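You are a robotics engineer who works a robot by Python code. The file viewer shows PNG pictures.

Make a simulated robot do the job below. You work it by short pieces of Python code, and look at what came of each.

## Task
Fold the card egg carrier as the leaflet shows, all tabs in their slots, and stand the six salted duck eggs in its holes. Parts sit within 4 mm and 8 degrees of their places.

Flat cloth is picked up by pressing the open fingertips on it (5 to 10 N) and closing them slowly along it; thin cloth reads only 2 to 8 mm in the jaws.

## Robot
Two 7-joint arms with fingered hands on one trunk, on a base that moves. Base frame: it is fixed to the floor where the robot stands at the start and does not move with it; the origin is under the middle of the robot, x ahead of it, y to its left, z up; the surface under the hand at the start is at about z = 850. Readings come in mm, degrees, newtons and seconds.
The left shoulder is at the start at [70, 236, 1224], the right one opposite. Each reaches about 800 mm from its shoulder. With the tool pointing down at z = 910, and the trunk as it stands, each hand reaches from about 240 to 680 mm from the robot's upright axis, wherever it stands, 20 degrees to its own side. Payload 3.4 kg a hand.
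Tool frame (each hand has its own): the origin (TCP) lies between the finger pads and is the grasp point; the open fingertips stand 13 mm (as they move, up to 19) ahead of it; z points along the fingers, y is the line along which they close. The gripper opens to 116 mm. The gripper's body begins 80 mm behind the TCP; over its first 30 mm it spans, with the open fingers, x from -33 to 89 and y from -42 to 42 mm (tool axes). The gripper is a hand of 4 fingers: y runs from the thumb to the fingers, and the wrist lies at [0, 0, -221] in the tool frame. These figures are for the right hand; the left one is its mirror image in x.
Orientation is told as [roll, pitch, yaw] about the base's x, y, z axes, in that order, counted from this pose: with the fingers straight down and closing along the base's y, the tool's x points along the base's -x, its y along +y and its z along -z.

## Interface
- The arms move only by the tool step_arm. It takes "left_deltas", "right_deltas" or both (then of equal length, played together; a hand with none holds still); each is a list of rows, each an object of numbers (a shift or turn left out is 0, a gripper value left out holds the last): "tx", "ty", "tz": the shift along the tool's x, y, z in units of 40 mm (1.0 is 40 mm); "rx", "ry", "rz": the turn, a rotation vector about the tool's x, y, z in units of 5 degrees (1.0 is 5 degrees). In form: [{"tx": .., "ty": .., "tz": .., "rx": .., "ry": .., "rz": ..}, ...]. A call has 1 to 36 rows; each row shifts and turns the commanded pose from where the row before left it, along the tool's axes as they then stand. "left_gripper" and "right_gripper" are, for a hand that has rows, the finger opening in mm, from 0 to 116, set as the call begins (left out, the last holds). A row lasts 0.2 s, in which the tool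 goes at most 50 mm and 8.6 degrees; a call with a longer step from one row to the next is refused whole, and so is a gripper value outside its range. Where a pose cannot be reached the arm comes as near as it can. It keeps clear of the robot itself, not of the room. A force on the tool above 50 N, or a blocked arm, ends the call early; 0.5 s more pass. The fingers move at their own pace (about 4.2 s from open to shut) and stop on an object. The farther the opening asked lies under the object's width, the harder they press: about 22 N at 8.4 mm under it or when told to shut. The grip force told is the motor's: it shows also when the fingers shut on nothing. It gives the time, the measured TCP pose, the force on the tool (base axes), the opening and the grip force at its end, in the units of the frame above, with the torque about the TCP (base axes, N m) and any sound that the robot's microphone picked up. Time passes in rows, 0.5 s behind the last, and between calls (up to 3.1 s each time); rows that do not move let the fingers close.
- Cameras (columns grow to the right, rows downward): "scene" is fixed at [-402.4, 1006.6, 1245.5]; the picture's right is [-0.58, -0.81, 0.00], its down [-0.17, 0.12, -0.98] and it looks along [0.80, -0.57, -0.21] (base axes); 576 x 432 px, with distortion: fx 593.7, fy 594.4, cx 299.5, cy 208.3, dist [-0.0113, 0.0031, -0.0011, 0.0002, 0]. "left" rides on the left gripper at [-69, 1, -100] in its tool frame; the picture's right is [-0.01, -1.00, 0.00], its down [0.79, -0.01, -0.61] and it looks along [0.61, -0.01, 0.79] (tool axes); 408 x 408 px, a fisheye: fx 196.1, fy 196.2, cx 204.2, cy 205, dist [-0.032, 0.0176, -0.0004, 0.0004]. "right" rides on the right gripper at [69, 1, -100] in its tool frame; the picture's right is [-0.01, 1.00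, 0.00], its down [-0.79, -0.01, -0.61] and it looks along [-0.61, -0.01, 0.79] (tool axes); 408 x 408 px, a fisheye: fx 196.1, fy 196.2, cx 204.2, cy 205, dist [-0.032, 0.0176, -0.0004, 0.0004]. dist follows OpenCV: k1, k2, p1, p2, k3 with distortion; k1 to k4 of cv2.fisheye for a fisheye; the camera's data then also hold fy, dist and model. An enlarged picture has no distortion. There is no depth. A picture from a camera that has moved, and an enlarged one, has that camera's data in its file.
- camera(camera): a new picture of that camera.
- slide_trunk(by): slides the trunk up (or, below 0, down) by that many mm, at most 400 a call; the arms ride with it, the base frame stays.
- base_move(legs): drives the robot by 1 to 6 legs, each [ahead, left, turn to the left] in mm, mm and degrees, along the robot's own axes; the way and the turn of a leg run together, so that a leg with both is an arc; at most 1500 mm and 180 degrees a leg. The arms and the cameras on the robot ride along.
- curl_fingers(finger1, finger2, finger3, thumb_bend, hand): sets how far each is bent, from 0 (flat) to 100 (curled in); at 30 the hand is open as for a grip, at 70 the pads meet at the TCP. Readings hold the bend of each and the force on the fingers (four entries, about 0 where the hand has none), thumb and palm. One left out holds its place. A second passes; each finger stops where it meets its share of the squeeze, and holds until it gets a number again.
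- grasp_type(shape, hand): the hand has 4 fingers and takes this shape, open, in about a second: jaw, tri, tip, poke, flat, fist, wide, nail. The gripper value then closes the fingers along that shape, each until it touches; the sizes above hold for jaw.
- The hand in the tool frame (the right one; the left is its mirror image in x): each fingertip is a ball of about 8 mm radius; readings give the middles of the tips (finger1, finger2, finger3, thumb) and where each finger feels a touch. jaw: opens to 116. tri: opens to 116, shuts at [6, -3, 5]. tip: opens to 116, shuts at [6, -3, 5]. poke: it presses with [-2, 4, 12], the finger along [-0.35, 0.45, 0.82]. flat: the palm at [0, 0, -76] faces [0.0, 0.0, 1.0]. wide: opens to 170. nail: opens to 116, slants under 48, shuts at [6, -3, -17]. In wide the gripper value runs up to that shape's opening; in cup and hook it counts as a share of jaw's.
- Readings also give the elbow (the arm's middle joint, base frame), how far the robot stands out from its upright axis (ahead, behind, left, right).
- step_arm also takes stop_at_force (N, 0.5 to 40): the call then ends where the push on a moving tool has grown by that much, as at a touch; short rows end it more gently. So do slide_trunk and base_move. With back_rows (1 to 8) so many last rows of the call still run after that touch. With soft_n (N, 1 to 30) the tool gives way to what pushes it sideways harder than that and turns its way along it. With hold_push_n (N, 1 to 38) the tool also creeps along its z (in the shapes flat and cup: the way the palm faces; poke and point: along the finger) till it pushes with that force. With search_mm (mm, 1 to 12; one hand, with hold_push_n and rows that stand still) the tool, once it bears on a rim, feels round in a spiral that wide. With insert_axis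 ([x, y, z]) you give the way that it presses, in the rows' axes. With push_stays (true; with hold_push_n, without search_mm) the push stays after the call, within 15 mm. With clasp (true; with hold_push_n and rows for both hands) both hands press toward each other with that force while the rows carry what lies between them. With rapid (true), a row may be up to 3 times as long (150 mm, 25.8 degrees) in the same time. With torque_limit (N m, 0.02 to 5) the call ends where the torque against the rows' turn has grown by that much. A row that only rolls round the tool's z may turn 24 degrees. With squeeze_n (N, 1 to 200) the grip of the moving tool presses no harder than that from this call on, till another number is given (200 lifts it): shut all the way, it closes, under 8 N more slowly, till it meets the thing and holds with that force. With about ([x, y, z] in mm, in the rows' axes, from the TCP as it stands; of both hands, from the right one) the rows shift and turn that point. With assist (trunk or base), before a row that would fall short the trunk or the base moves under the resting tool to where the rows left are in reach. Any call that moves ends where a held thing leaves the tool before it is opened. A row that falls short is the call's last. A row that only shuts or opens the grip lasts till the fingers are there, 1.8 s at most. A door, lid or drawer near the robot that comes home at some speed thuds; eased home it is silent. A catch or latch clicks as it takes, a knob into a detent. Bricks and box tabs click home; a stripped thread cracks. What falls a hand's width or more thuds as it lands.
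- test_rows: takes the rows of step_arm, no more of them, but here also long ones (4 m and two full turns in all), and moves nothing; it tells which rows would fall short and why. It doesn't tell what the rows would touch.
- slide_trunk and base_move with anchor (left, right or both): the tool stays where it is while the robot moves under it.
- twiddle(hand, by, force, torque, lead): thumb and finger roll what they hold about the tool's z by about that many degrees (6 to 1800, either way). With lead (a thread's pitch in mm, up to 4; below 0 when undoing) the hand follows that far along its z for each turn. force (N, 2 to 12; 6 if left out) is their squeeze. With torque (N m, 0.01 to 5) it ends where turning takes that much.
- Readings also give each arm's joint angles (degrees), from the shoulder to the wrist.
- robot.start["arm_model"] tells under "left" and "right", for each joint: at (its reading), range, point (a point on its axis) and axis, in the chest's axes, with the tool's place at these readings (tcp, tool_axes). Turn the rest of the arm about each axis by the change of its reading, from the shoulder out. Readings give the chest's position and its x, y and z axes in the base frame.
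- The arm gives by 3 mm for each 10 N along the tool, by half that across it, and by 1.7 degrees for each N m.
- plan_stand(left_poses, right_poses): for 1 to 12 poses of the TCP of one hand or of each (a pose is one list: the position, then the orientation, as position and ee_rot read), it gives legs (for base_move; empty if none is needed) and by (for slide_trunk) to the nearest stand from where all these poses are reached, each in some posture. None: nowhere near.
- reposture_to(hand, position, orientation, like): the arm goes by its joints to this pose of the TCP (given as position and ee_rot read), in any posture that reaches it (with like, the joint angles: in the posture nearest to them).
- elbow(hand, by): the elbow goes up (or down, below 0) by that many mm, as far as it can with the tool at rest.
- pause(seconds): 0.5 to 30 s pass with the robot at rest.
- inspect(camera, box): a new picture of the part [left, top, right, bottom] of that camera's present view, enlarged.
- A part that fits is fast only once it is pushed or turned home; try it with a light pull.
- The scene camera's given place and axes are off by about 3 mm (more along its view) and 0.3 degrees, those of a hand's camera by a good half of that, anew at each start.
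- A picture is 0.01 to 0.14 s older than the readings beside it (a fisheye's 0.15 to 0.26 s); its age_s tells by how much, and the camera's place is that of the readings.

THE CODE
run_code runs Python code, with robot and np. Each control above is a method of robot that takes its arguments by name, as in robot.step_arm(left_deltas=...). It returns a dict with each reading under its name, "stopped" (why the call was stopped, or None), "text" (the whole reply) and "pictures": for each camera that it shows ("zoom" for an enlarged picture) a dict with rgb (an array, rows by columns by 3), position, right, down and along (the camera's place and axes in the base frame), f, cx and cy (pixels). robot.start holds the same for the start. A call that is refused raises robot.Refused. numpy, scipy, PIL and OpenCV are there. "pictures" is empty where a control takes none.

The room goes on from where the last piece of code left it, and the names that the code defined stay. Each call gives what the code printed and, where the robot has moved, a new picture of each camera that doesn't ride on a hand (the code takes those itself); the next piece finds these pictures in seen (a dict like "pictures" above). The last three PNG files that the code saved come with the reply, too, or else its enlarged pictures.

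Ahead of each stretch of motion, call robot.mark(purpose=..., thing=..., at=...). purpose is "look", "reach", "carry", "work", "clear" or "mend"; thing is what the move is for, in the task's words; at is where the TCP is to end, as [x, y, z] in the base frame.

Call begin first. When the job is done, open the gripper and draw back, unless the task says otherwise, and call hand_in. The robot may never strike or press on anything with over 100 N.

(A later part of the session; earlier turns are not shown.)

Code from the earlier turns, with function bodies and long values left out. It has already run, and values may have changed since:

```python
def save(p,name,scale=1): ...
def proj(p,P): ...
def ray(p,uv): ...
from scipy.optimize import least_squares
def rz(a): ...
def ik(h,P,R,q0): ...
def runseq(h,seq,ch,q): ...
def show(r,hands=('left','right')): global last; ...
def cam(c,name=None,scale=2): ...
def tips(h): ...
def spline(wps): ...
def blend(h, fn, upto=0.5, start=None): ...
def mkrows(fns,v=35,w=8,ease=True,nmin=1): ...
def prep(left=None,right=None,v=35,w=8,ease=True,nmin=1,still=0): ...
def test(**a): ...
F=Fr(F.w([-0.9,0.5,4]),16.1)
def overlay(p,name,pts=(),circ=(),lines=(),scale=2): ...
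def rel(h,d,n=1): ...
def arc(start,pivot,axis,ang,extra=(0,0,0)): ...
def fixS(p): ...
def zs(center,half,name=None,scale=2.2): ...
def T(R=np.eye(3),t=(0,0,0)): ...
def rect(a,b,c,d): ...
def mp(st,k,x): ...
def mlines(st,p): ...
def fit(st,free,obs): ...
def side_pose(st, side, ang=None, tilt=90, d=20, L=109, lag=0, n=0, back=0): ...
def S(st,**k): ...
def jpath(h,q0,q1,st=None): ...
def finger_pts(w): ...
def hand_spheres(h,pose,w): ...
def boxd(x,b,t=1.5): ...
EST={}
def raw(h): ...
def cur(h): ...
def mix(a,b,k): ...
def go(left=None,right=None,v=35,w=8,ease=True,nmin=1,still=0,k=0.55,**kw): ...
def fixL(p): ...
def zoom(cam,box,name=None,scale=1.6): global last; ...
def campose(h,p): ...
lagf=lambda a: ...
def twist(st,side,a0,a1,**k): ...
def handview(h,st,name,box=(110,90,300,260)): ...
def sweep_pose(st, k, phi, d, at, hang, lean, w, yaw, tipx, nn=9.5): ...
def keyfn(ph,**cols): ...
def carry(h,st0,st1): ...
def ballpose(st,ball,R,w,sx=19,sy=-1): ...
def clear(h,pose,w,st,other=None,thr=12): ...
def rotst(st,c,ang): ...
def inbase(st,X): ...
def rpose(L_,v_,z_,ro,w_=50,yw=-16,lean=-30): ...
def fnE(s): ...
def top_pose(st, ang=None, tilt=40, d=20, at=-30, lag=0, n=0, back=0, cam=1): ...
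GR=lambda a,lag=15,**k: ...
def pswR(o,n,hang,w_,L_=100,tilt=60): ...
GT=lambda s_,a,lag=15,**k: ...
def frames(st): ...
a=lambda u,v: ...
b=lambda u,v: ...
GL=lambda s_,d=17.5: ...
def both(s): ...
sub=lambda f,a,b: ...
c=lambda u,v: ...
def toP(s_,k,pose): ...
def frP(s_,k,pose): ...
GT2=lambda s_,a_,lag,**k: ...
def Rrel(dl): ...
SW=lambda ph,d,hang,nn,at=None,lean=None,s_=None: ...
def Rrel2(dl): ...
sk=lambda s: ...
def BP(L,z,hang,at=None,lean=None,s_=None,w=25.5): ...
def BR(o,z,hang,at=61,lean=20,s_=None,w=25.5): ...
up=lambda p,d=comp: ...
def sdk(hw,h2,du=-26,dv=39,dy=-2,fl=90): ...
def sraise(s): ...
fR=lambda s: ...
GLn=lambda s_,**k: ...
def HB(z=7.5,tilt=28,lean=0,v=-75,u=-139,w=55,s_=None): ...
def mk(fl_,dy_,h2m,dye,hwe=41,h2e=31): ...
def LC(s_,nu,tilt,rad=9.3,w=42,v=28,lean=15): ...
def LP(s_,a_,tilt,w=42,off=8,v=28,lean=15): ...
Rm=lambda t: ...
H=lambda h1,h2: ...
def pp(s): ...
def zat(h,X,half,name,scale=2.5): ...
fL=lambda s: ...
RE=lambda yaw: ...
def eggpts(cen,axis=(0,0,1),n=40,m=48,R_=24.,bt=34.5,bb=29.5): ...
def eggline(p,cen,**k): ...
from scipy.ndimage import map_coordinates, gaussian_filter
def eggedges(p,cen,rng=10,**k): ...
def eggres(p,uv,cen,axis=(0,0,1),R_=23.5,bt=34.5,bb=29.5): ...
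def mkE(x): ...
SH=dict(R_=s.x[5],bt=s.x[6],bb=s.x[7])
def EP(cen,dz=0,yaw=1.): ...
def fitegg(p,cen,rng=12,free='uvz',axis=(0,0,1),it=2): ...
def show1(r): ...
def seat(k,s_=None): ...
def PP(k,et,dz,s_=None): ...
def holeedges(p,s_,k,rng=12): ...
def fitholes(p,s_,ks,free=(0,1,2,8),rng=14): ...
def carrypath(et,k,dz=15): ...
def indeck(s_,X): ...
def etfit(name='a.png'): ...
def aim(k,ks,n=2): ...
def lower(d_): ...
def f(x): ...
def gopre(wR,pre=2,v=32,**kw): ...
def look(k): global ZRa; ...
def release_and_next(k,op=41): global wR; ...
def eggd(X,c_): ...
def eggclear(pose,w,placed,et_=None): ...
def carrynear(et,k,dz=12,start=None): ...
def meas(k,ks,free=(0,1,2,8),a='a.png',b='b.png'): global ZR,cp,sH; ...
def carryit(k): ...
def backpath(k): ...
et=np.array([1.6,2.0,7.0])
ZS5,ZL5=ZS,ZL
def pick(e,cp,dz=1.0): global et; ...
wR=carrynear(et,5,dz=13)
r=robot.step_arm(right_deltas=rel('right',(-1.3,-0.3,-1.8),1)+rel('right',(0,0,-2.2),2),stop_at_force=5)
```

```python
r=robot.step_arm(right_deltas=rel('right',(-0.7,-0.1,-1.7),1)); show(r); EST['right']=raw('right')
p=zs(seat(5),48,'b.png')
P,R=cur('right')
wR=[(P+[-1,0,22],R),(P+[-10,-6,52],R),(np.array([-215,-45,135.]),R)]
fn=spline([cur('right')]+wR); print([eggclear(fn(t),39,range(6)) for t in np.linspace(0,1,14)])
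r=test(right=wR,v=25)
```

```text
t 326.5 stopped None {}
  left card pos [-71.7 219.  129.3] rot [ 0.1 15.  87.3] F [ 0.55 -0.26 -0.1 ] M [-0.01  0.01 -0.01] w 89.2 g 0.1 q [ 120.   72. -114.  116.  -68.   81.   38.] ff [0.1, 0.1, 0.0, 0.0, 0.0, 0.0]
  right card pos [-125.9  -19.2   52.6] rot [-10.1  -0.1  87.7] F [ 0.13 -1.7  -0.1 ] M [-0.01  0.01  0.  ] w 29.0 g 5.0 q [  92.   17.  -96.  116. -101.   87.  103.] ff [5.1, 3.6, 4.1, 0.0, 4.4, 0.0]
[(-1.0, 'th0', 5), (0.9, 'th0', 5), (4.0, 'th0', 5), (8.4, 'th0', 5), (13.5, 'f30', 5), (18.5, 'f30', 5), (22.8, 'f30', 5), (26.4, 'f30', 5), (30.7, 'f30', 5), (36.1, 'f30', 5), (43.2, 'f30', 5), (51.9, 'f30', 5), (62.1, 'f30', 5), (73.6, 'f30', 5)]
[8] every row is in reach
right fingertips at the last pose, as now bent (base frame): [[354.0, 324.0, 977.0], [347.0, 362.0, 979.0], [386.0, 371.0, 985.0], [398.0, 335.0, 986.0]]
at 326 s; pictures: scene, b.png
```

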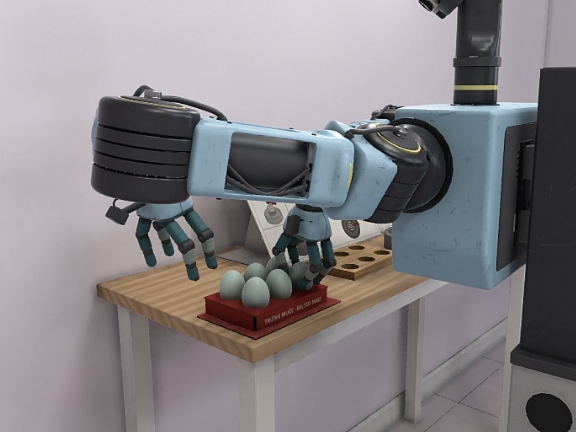

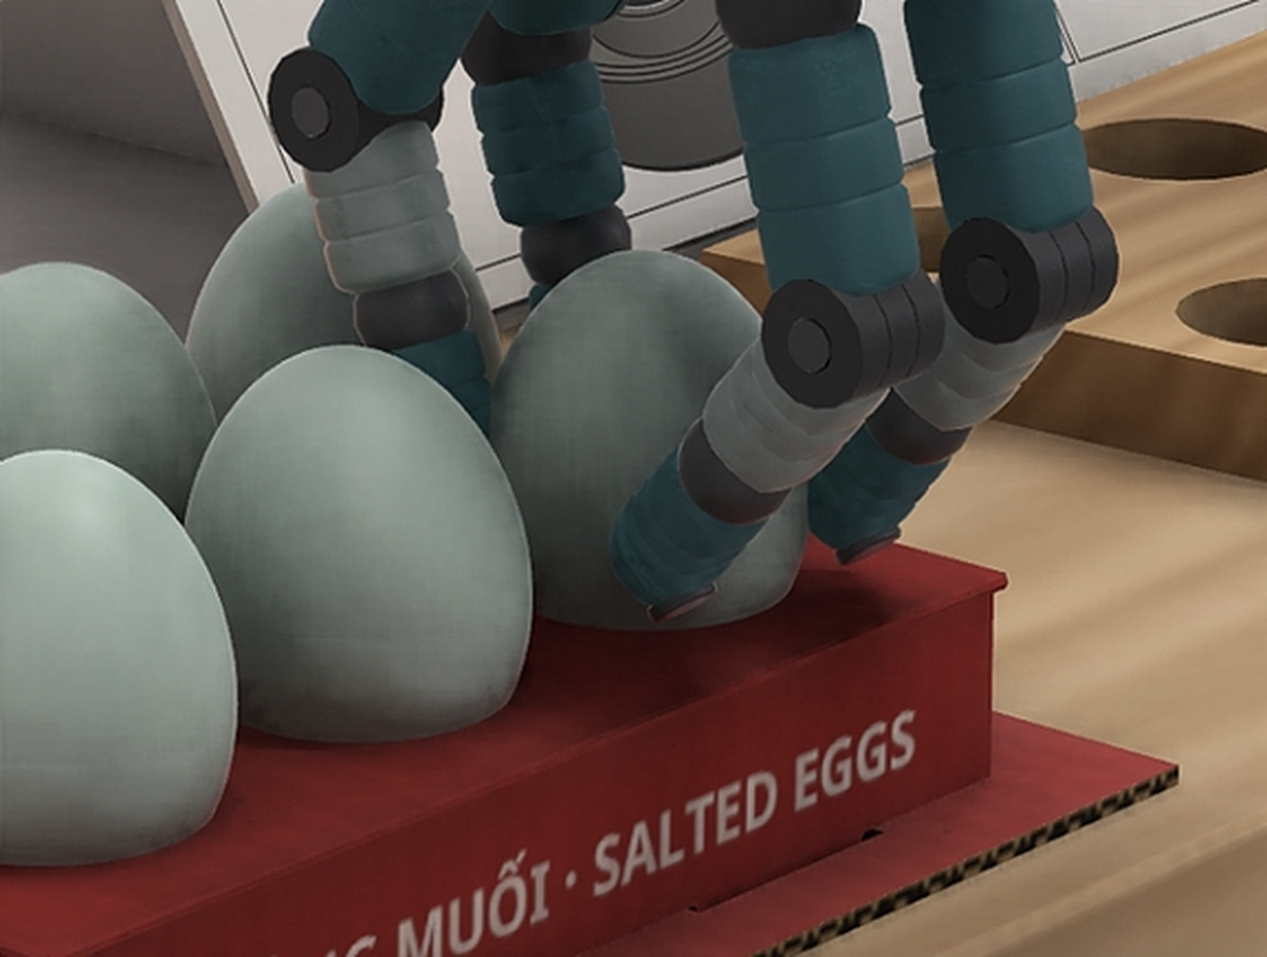

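```python
P,R=cur('right')
Pf=np.array([-165,-30,150.]); Rf=rz(-30)@R
robot.mark(purpose='clear',thing='sixth salted duck egg and the filled carrier',at=F.w(Pf).tolist())
r=gopre([(P+[0,0,22],R),(P+[-3,-1,48],R)],pre=2,v=18,right_gripper=40)
p=zs(seat(5),48,'b.png')
r=test(right=[(Pf,Rf)],v=25)
if 'every row is in reach' in r['text'] and raw('right')[0][2]>95:
    r=go(right=[(Pf,Rf)],v=25,right_gripper=100,still=3)
    ZS=zs(seat(4)+[20,0,-8],66,'b.png')
    ZL=zoom('left',(140,140,270,270),'c.png',2.4)
    PRf=robot.camera(camera='right')['pictures']['right']; save(PRf,'a.png',2.4)
```

```text
t 329.0 stopped None {}
  left card pos [-71.7 219.2 129.3] rot [ 0.1 15.  87.3] F [-0.4 -0.3 -0.2] M [-0.01  0.01  0.  ] w 89.2 g 0.0 q [ 120.   72. -114.  116.  -68.   81.   38.] ff [0.0, 0.0, 0.0, 0.0, 0.1, 0.0]
  right card pos [-126.6  -21.4   99.8] rot [-10.1  -0.1  87.7] F [-0.99  0.18  0.3 ] M [-0.01  0.01 -0.02] w 38.9 g 0.1 q [ 96.  18. -90. 117. -94.  91. 102.] ff [0.1, 0.0, 0.1, 0.1, 0.1, 0.0]
   off [ 2.3 -1.2 -0.8]
[6] every row is in reach
right fingertips at the last pose, as now bent (base frame): [[381.0, 366.0, 992.0], [392.0, 402.0, 992.0], [445.0, 387.0, 1002.0], [434.0, 350.0, 1002.0]]
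t 330.9 stopped None {}
  left card pos [-71.6 219.1 129.2] rot [ 0.1 15.  87.3] F [ 0.07 -0.12  0.3 ] M [ 0.01 -0.   -0.02] w 89.2 g 0.0 q [ 120.   72. -114.  116.  -68.   81.   38.] ff [0.0, 0.1, 0.0, 0.0, 0.0, 0.0]
  right card pos [-166.5  -28.2  150.5] rot [-10.1  -0.3  57.7] F [0.03 0.1  0.6 ] M [ 0.02 -0.03  0.01] w 100.3 g 0.1 q [101.  14. -84. 119. -83. 100. 138.] ff [0.1, 0.0, 0.1, 0.1, 0.1, 0.0]
    right aim [-165.  -30.  150.] off [-1.5  1.8  0.5]
    left_mean force [ 0.   -0.14  0.11]
    right_mean force [-0.19 -0.12 -0.22]
at 331 s; pictures: scene, b.png, c.png, a.png
```

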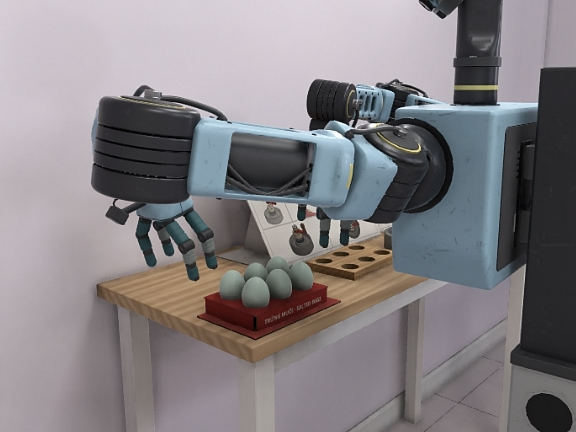

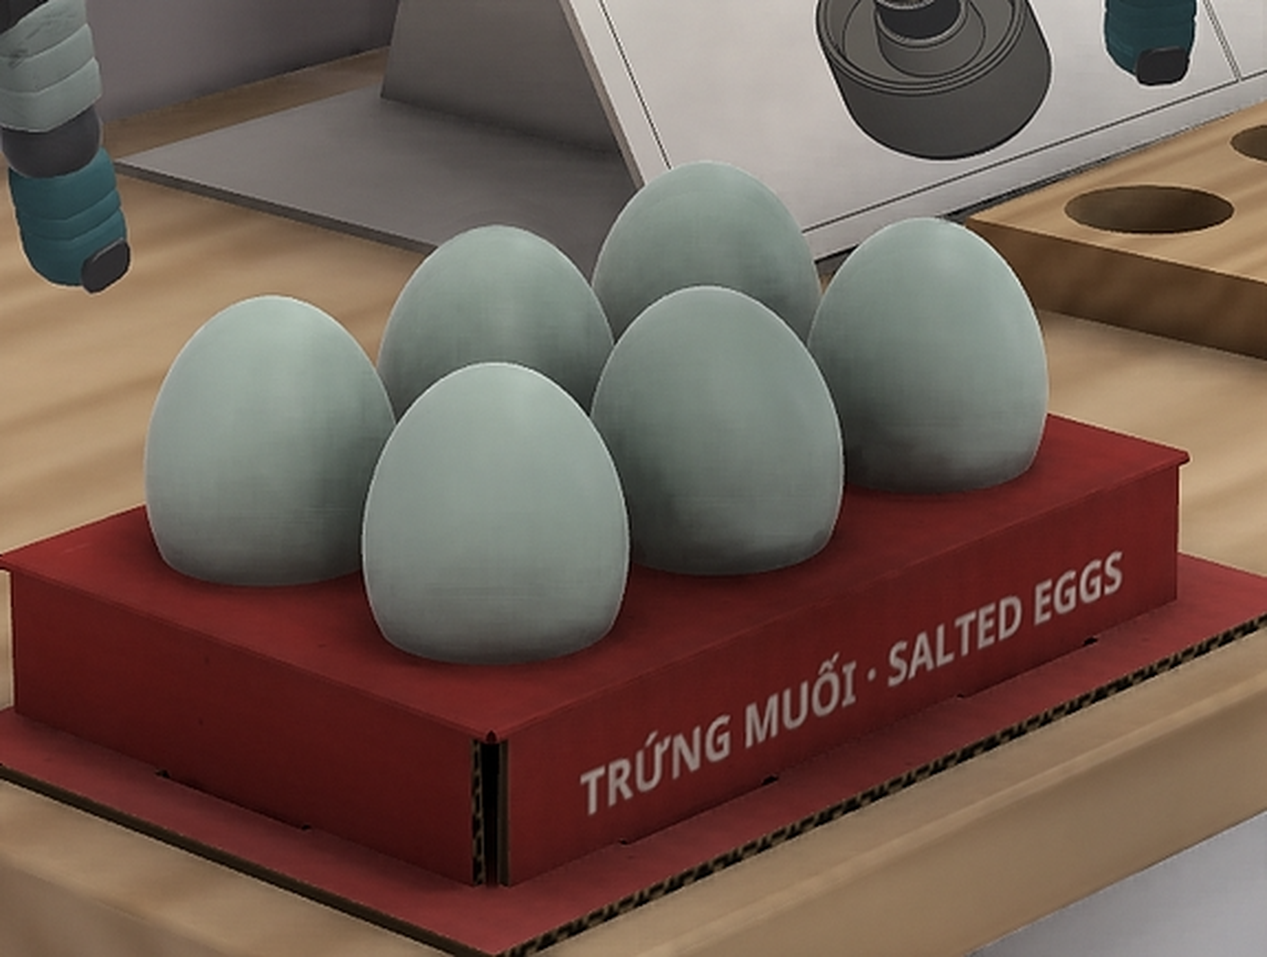

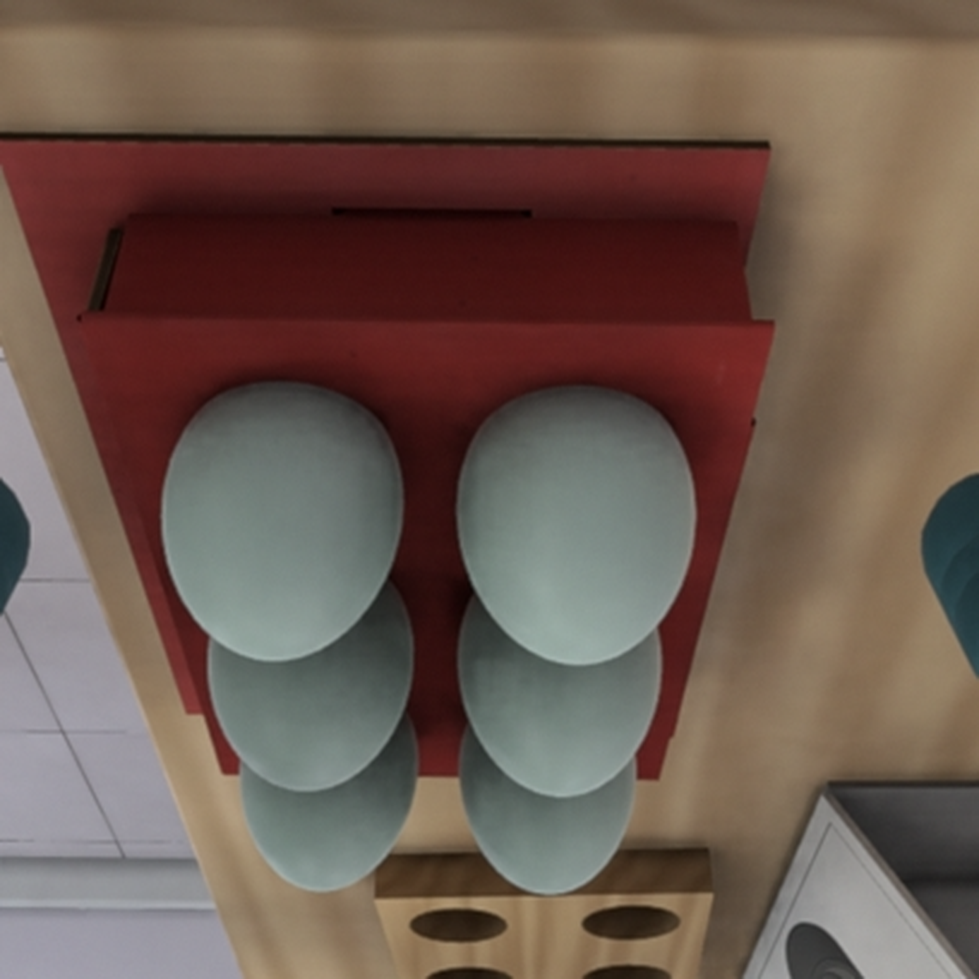

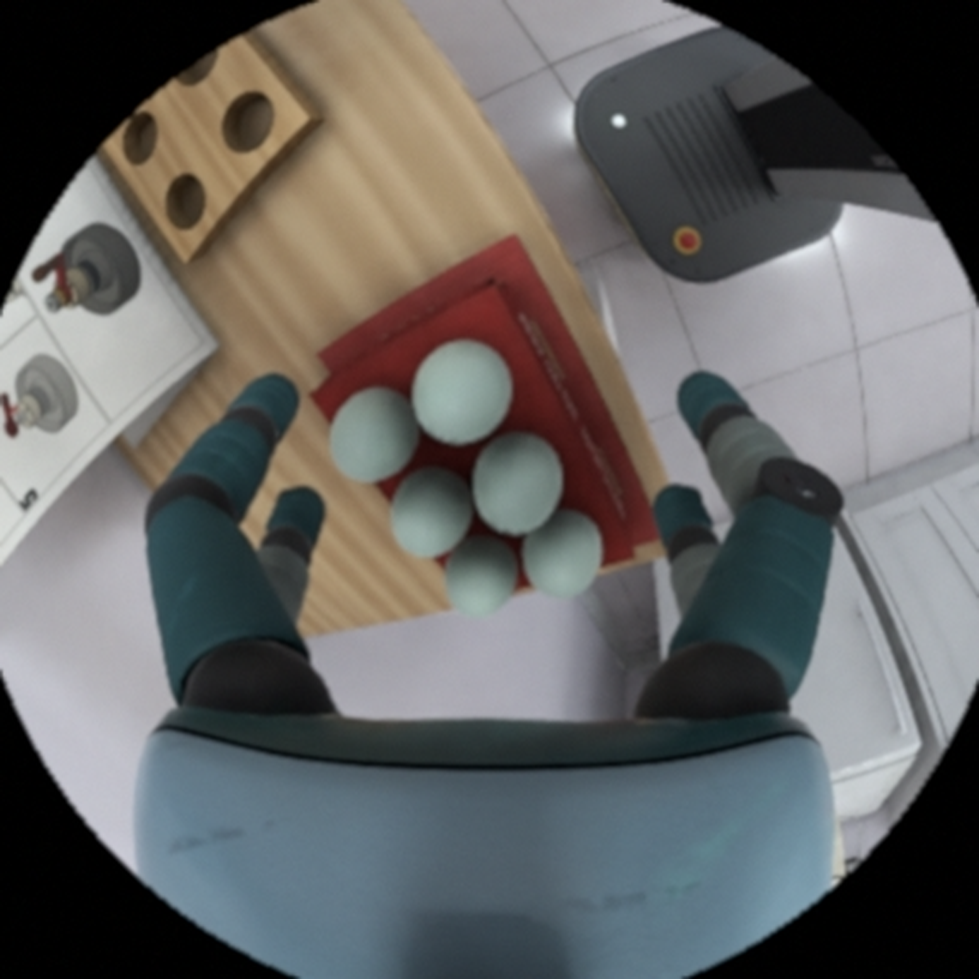

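```python
ZRf=zoom('right',(120,110,275,265))
views=[ZS,ZL,ZRf]
from matplotlib.path import Path as MP
```

```text
Traceback (most recent call last):
  File "code180", line 3, in <module>
    from matplotlib.path import Path as MP
ModuleNotFoundError: No module named 'matplotlib'
at 331 s; pictures: 647_zoom.png
```

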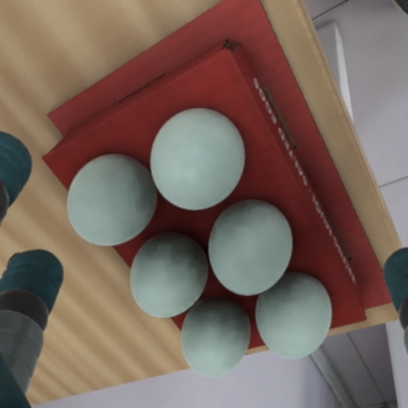

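```python
save(ZRf,'a.png',2.4)
```

```text
at 331 s; pictures: a.png
```

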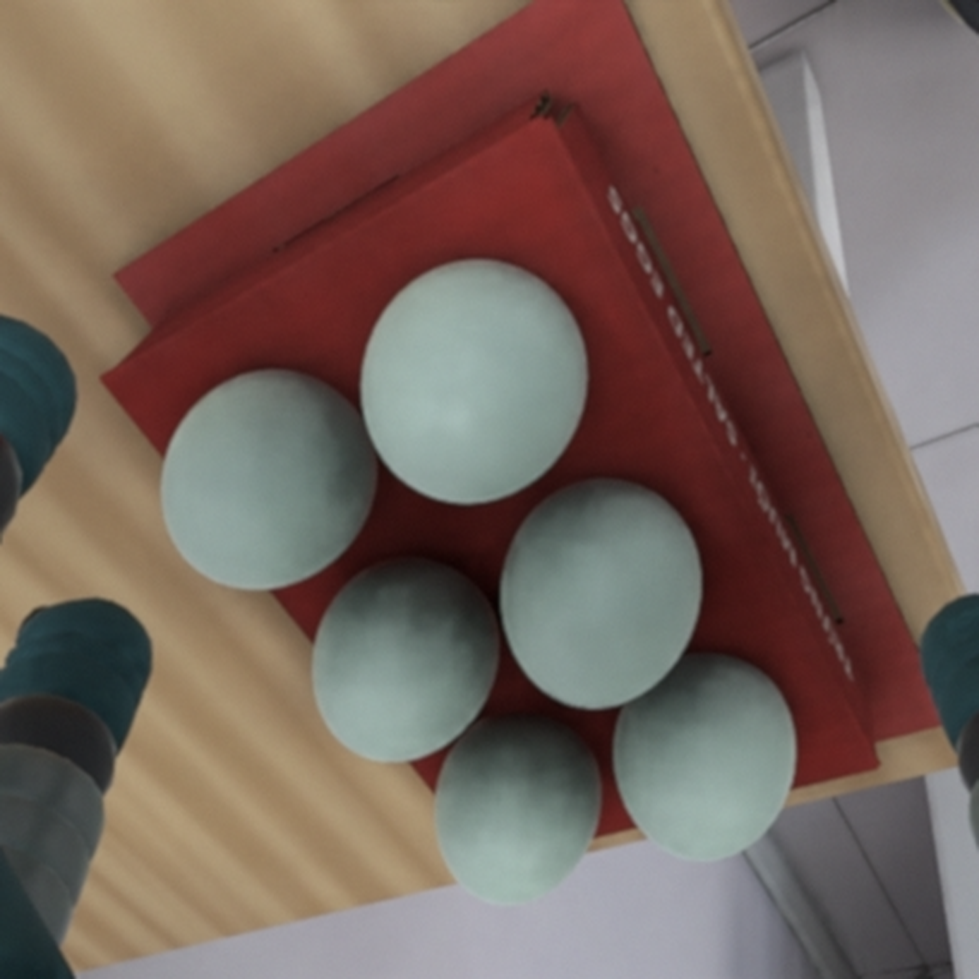

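```python
import cv2
views=[ZS,ZL,ZRf]
def egg_of(x,j):
    a=np.array([np.tan(np.radians(x[2*j])),np.tan(np.radians(x[2*j+1])),1.]); a/=np.linalg.norm(a)
    return seat(j)+[0,0,-5]+5*a,a
def shp(x): return dict(R_=SH['R_']+x[24],bt=SH['bt']+x[25],bb=SH['bb'])
def inview(x,i,j):
    c_,a=egg_of(x,j); m=np.mean([seat(q) for q in range(6)],0); o=x[12+4*i:16+4*i]
    return m+rz(o[3])@(c_-m)+o[:3],a
def edges_all(x,rng):
    out={}
    for i,p in enumerate(views):
        im=gaussian_filter(np.asarray(p['rgb'],float),(.7,.7,0)); O=F.l(p['position'])
        L3_=[eggline(p,inview(x,i,j)[0],axis=inview(x,i,j)[1],**shp(x)) for j in range(6)]; U=[proj(p,F.w(l_)) for l_ in L3_]; D=[np.linalg.norm(seat(j)-O) for j in range(6)]
        for j in range(6):
            u_=U[j][:-1]; c0=u_.mean(0); ang=np.arctan2(*(u_-c0).T[::-1]); rad=np.linalg.norm(u_-c0,axis=1); o=[]
            for an in np.linspace(-np.pi,np.pi,60,endpoint=False):
                r0=np.interp(an,ang,rad,period=2*np.pi); z_=np.interp(an,ang,L3_[j][:-1,2],period=2*np.pi); d=np.array([np.cos(an),np.sin(an)]); q=c0+r0*d
                if z_<34: continue
                if any(cv2.pointPolygonTest(U[m_].astype(np.float32),tuple(map(float,q)),True)>-rng-1 if D[m_]<D[j] else abs(cv2.pointPolygonTest(U[m_].astype(np.float32),tuple(map(float,q)),True))<rng+1 for m_ in range(6) if m_!=j): continue
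                t=np.arange(r0-rng,r0+rng,.2); pts=c0+t[:,None]*d
                rgb=np.stack([map_coordinates(im[...,c_],pts.T[::-1],order=3,prefilter=False) for c_ in range(3)],1); g_=np.linalg.norm(np.gradient(rgb,axis=0),axis=1)*5; b_=np.argmax(g_)
                if g_[b_]>7 and 1<b_<len(t)-2: o.append(pts[b_])
            out[i,j]=np.array(o).reshape(-1,2)
    return out
x=np.zeros(26)
for rng in (7,4,2.5):
    ED=edges_all(x,rng)
    def f(x): return np.concatenate([eggres(views[i],uv,*inview(x,i,j),**shp(x)) for (i,j),uv in ED.items()]+[x[:12]*.01,x[12:]*.03])
    s=least_squares(f,x,loss='cauchy' if rng<5 else 'soft_l1',f_scale=.15,diff_step=None,max_nfev=25); x=s.x
    print(np.abs(s.fun).mean().round(3),[len(v_) for v_ in ED.values()])
print('lean u,v',x[:12].reshape(6,2).round(1),np.linalg.norm(x[:12].reshape(6,2),axis=1).round(1)); print(x[12:].round(1))
for i,n_ in enumerate('abc'): overlay(views[i],n_+'.png',lines=[eggline(views[i],inview(x,i,j)[0],axis=inview(x,i,j)[1],**shp(x)) for j in range(6)],scale=2.2)
```

```text
0.18 [27, 19, 22, 22, 19, 24, 32, 27, 34, 34, 27, 34, 25, 32, 43, 30, 29, 43]
0.138 [28, 21, 23, 29, 21, 29, 35, 32, 36, 38, 31, 36, 29, 34, 44, 34, 32, 42]
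0.13 [31, 23, 24, 31, 25, 30, 37, 36, 37, 41, 33, 36, 29, 36, 45, 33, 37, 44]
lean u,v [[-0.   0.2]
 [-0.3 -0.1]
 [-0.7 -0.4]
 [-0.1 -0. ]
 [ 3.   4.6]
 [-1.4  0.8]] [0.2 0.4 0.8 0.1 5.5 1.6]
[-2.8  1.9  0.  -0.8  1.   1.  -0.1 -0.8  0.9 -0.7 -1.5 -0.8 -0.   0.5]
at 331 s; pictures: a.png, b.png, c.png
```

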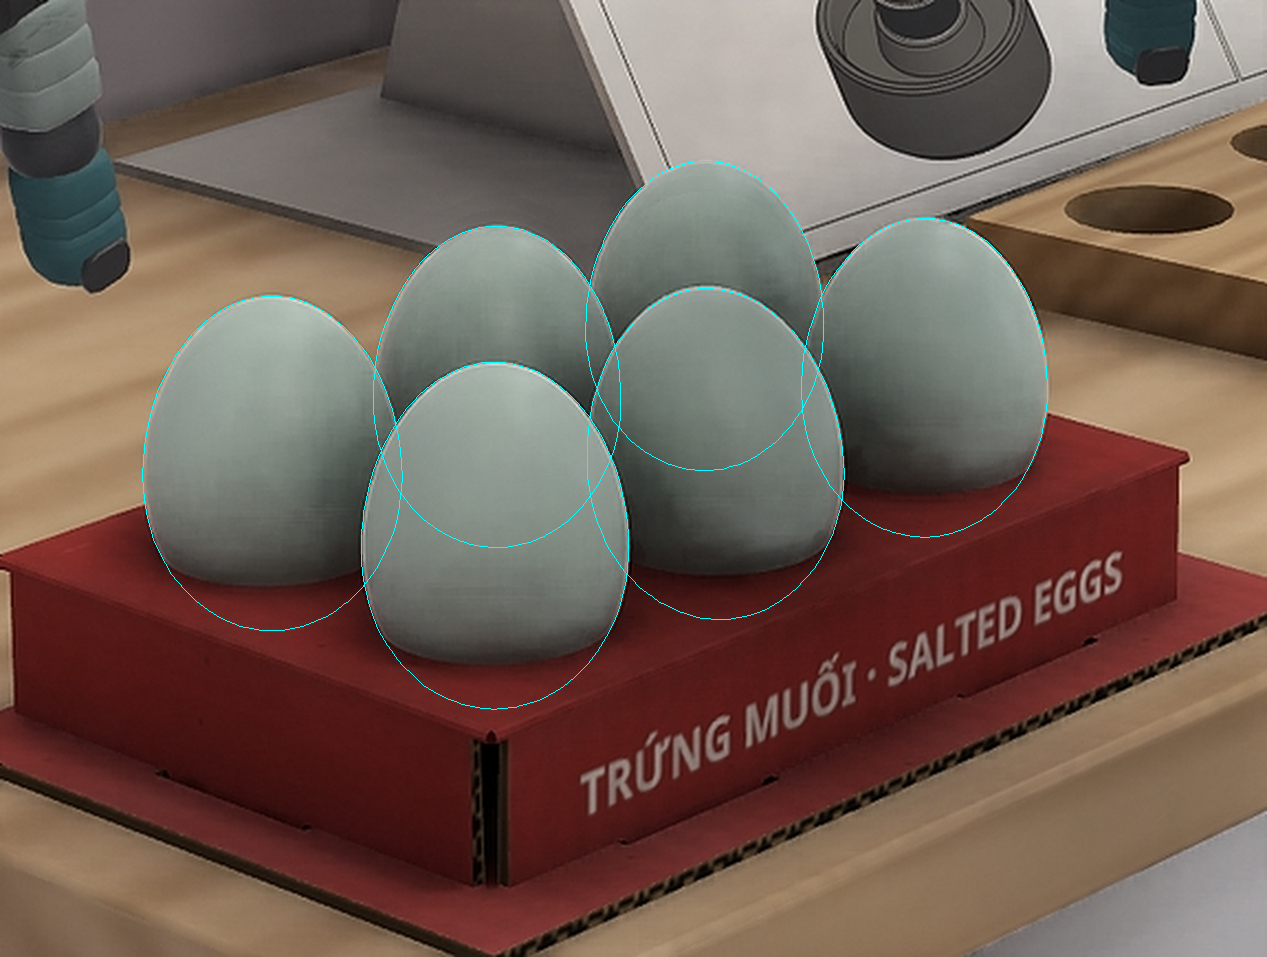

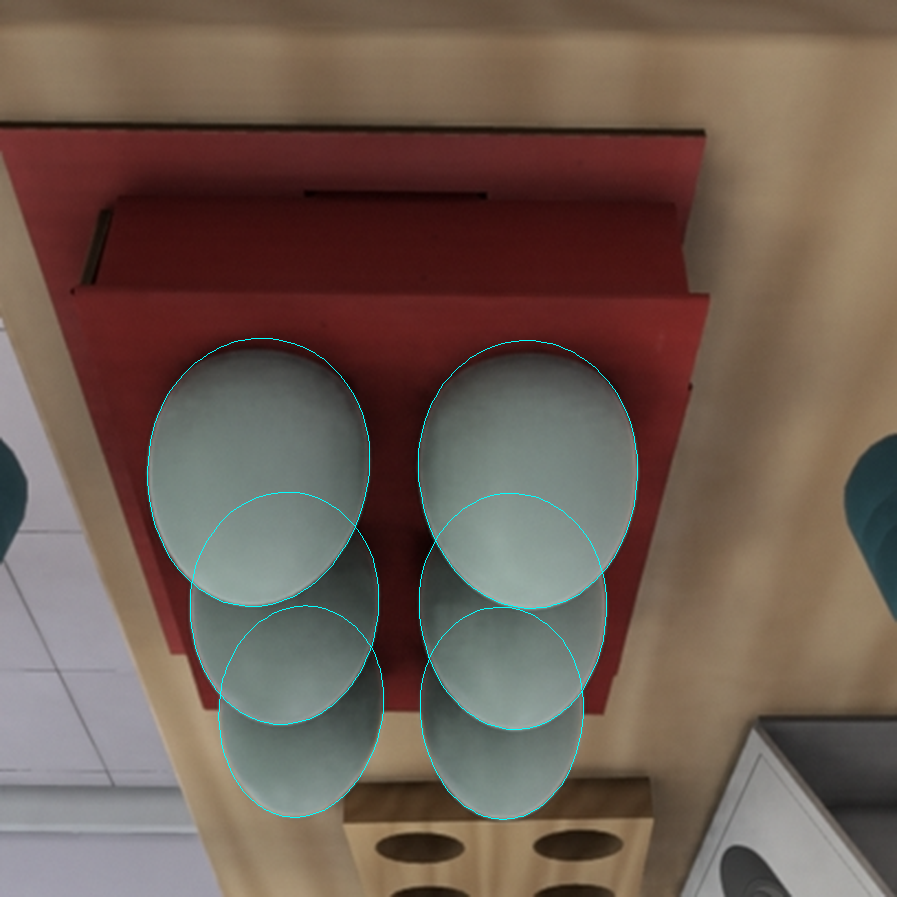

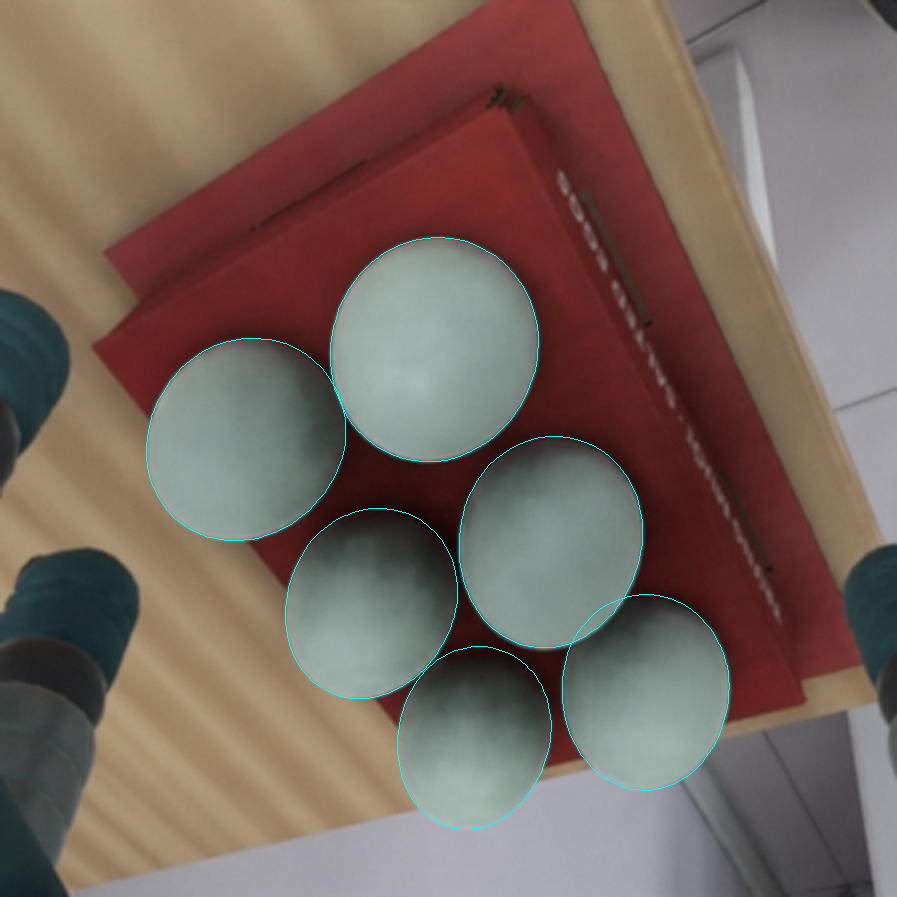

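```python
def outline(p,j,x,i=0,rng=9):
    im=gaussian_filter(np.asarray(p['rgb'],float),(.8,.8,0)); O=F.l(p['position'])
    L3_=[eggline(p,inview(x,i,m_)[0],axis=inview(x,i,m_)[1],**shp(x)) for m_ in range(6)]; U=[proj(p,F.w(l_)) for l_ in L3_]; D=[np.linalg.norm(seat(m_)-O) for m_ in range(6)]
    u_=U[j][:-1]; c0=u_.mean(0); ang=np.arctan2(*(u_-c0).T[::-1]); rad=np.linalg.norm(u_-c0,axis=1); o=[]
    for an in np.linspace(-np.pi,np.pi,240,endpoint=False):
        r0=np.interp(an,ang,rad,period=2*np.pi); z_=np.interp(an,ang,L3_[j][:-1,2],period=2*np.pi); d=np.array([np.cos(an),np.sin(an)]); q=c0+r0*d
        if z_<33 or any(cv2.pointPolygonTest(U[m_].astype(np.float32),tuple(map(float,q)),True)>-rng for m_ in range(6) if D[m_]<D[j]): continue
        t=np.arange(r0-3.5,r0+3.5,.1); pts=c0+t[:,None]*d
        rgb=np.stack([map_coordinates(im[...,c_],pts.T[::-1],order=3,prefilter=False) for c_ in range(3)],1); g_=np.linalg.norm(np.gradient(rgb,axis=0),axis=1)*10; b_=np.argmax(g_)
        if g_[b_]>6 and 1<b_<len(t)-2: o.append(pts[b_])
    m=np.mean([seat(q) for q in range(6)],0); oo=x[12+4*i:16+4*i]; c_=m+rz(oo[3])@(seat(j)-m)+oo[:3]
    a=c_-O; dist=np.linalg.norm(a); a/=dist; rt=np.cross(a,[0,0,1]); rt/=np.linalg.norm(rt); upv=np.cross(rt,a)
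    d=ray(p,np.array(o))@F.R; return np.c_[d@rt,d@upv]/(d@a)[:,None]*dist
Zh=zs((seat(3)+seat(4))/2,48)
def lean(p):
    T0=np.r_[outline(p,3,x),outline(ZS,0,x)*[1,1]]; T0=outline(p,3,x)
    def rr(c_,th): return sum(c_[n_]*np.cos(n_*th) for n_ in range(len(c_)))
    def ft(y): Q=T0-[y[0],0]; return np.hypot(*Q.T)-rr(y[1:],np.arctan2(Q[:,0],Q[:,1]))
    y=least_squares(ft,[0,27,2,3,0,0],loss='soft_l1',f_scale=.1).x
    B=outline(p,4,x)-[y[0],0]
    def fb(z):
        c,s_=np.cos(np.radians(z[0])),np.sin(np.radians(z[0])); Q=(B-[z[1],z[2]-5])@np.array([[c,-s_],[s_,c]])+[0,-5]
        return np.hypot(*Q.T)-rr(y[1:],np.arctan2(Q[:,0],Q[:,1]))
    s=least_squares(fb,[3,0,0],loss='soft_l1',f_scale=.1); s2=least_squares(lambda z:fb([z[0],0,0]),[3.],loss='soft_l1',f_scale=.1)
    print('free',s.x.round(2),np.abs(s.fun).mean().round(3),'pivot only',s2.x.round(2),np.abs(s2.fun).mean().round(3),len(B),len(T0))
lean(Zh); lean(ZS); lean(ZS5)
save(Zh,'a.png',2)
p=zoom('right',(140,110,230,185),'b.png',2.2)
```

```text
free [ 5.69 -0.1   0.41] 0.076 pivot only [5.71] 0.24 127 169
free [ 5.74 -0.06  0.42] 0.082 pivot only [5.48] 0.236 125 169
free [ 5.53 -0.08  0.4 ] 0.109 pivot only [5.17] 0.227 126 169
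at 331 s; pictures: a.png, b.png
```

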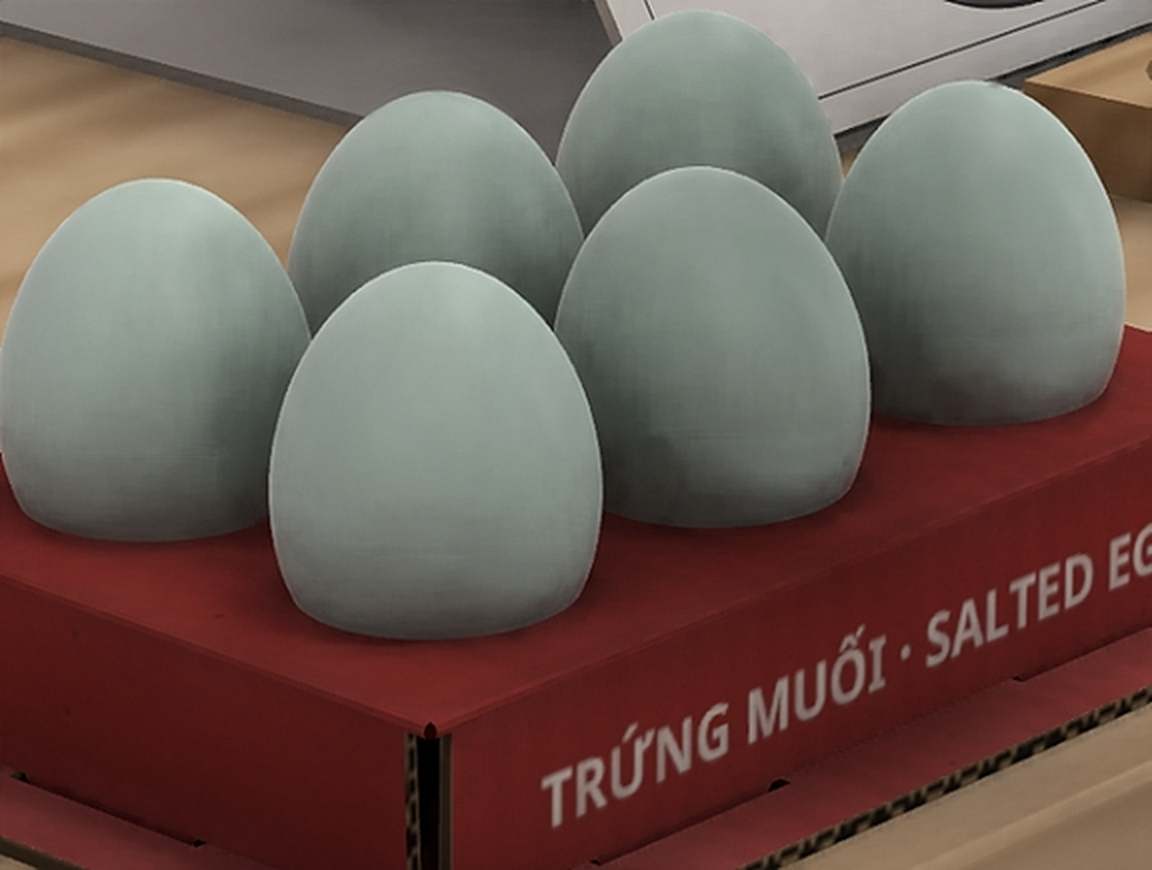

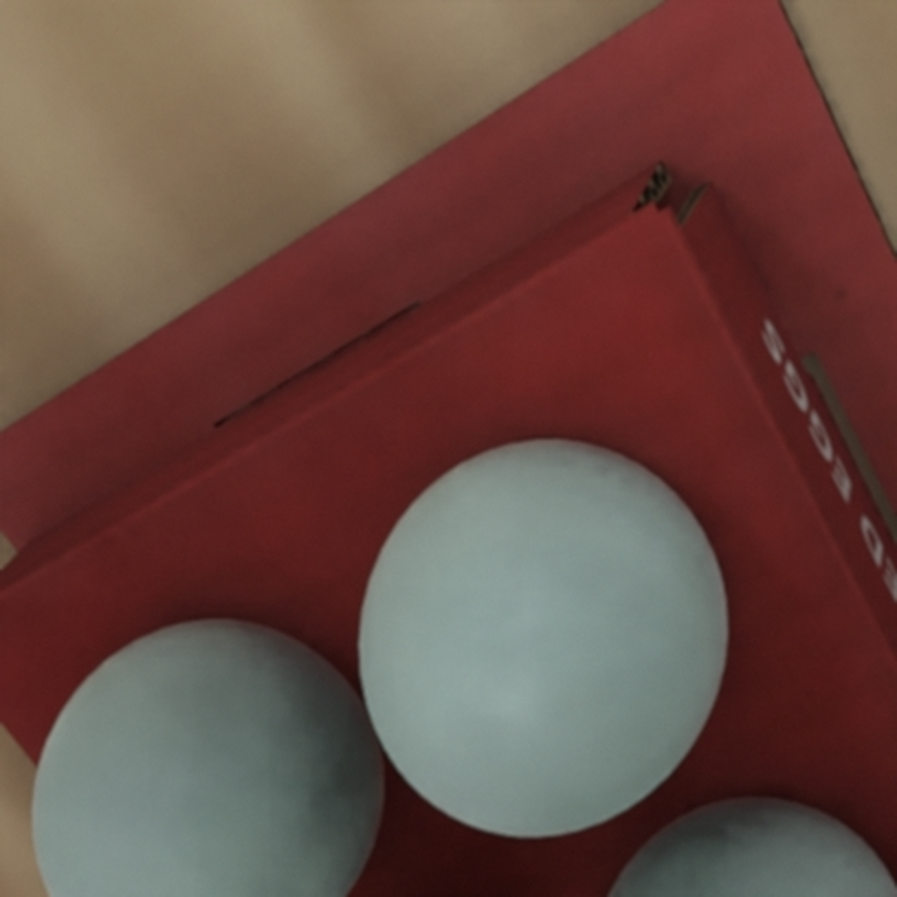

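```python
ZLh=zat('left',seat(4)+[0,0,8],42,'a.png'); ZRh=zat('right',seat(4)+[0,0,5],58,'b.png')
views=[ZS,ZL,ZRf]
ED=edges_all(x,2.5)
for sel in ([1],[2],[1,2],[0,1],[0,2]):
    def f(z):
        y=x.copy(); y[8:10]=z[:2]; o=[]
        for i in sel:
            c_,a=inview(y,i,4); o.append(eggres(views[i],ED[i,4],c_+[0,0,z[2]],a,**shp(y)))
        return np.concatenate(o+[[z[2]*1.]])
    s=least_squares(f,[2,2,0.],loss='soft_l1',f_scale=.15); print(sel,s.x.round(2),np.hypot(*s.x[:2]).round(1),np.abs(s.fun).mean().round(3))
views=[Zh,ZLh,ZRh]
try:
    ED2=edges_all(x,3.5)
    for j in (3,4,5):
      for sel in ([1,2],[0,1,2]):
        def f(z):
            y=x.copy(); y[2*j:2*j+2]=z[:2]; o=[]
            for n_,i in enumerate(sel):
                c_,a=inview(y,i,j); o.append(eggres(views[i],ED2[i,j],c_+[0,0,z[2]],a,**shp(y))+z[3+n_])
            return np.concatenate(o+[z[2:]*.5])
        s=least_squares(f,[2,2,0.,0,0,0],loss='soft_l1',f_scale=.15); print(j,sel,s.x.round(2),np.hypot(*s.x[:2]).round(1),np.abs(s.fun).mean().round(3),[len(ED2[i,j]) for i in sel])
except Exception as ex: print(ex)
```

```text
[1] [2.68 4.47 0.1 ] 5.2 0.066
[2] [3.06 5.24 0.38] 6.1 0.087
[1, 2] [3.04 5.49 0.31] 6.3 0.081
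[0, 1] [2.92 5.37 0.35] 6.1 0.095
[0, 2] [3.03 5.12 0.44] 5.9 0.094
3 [1, 2] [-0.39 -0.48 -0.23  0.09  0.01  0.  ] 0.6 0.063 [41, 35]
3 [0, 1, 2] [-0.24 -0.27 -0.17  0.05  0.09  0.04] 0.4 0.069 [31, 41, 35]
4 [1, 2] [3.02 5.34 0.26 0.01 0.05 0.  ] 6.1 0.063 [34, 38]
4 [0, 1, 2] [3.02 5.25 0.36 0.05 0.05 0.06] 6.1 0.075 [26, 34, 38]
5 [1, 2] [-1.05  0.78 -0.05  0.18  0.11  0.  ] 1.3 0.12 [37, 44]
5 [0, 1, 2] [-1.    0.79 -0.03 -0.01  0.19  0.12] 1.3 0.114 [30, 37, 44]
at 331 s; pictures: a.png, b.png
```

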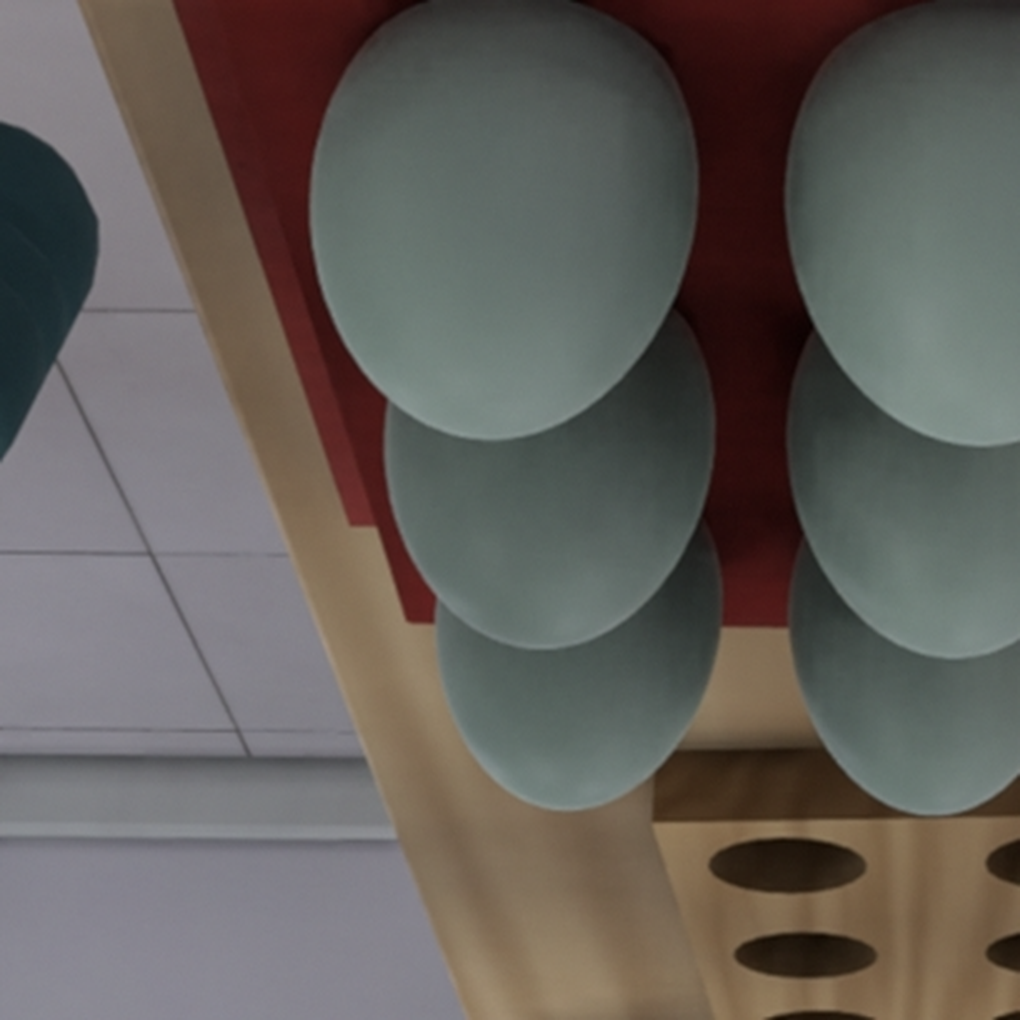

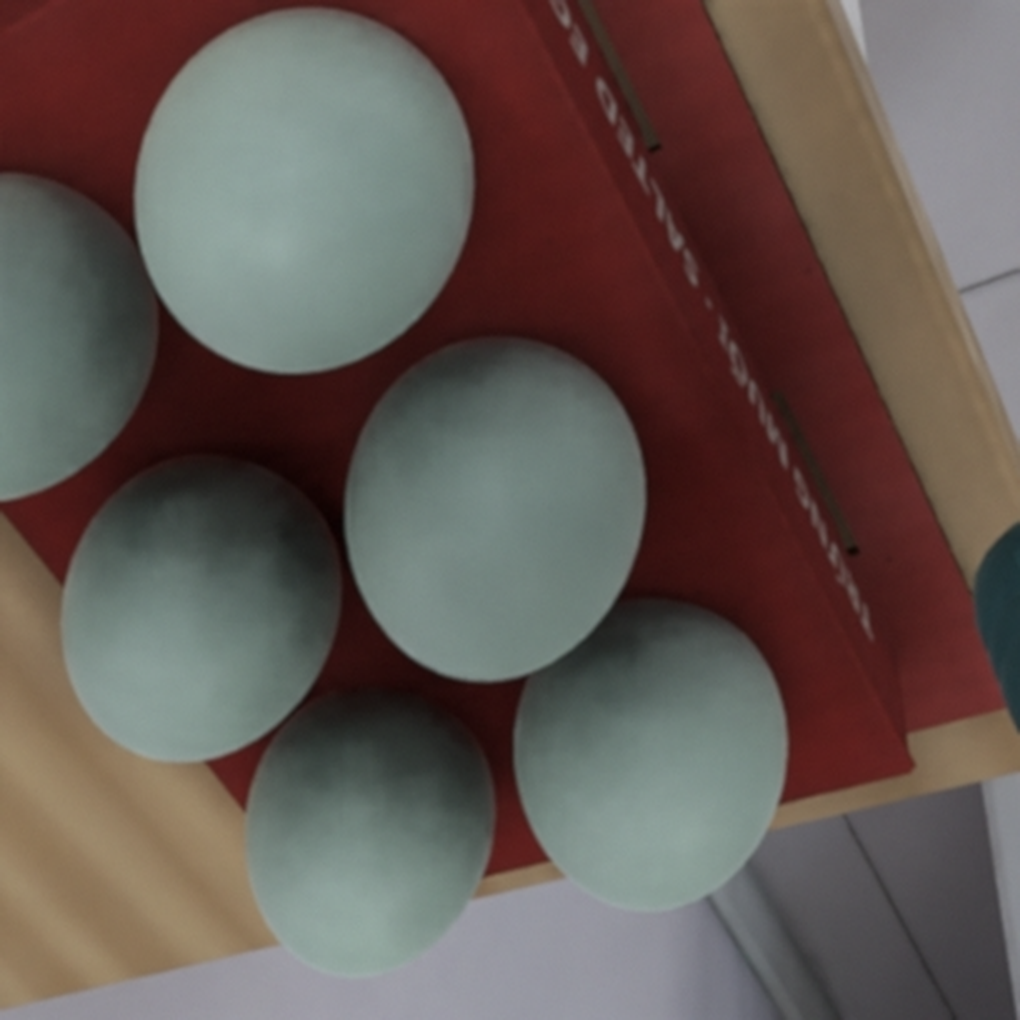

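Request:
hand_in()

```text
Handed in.
```

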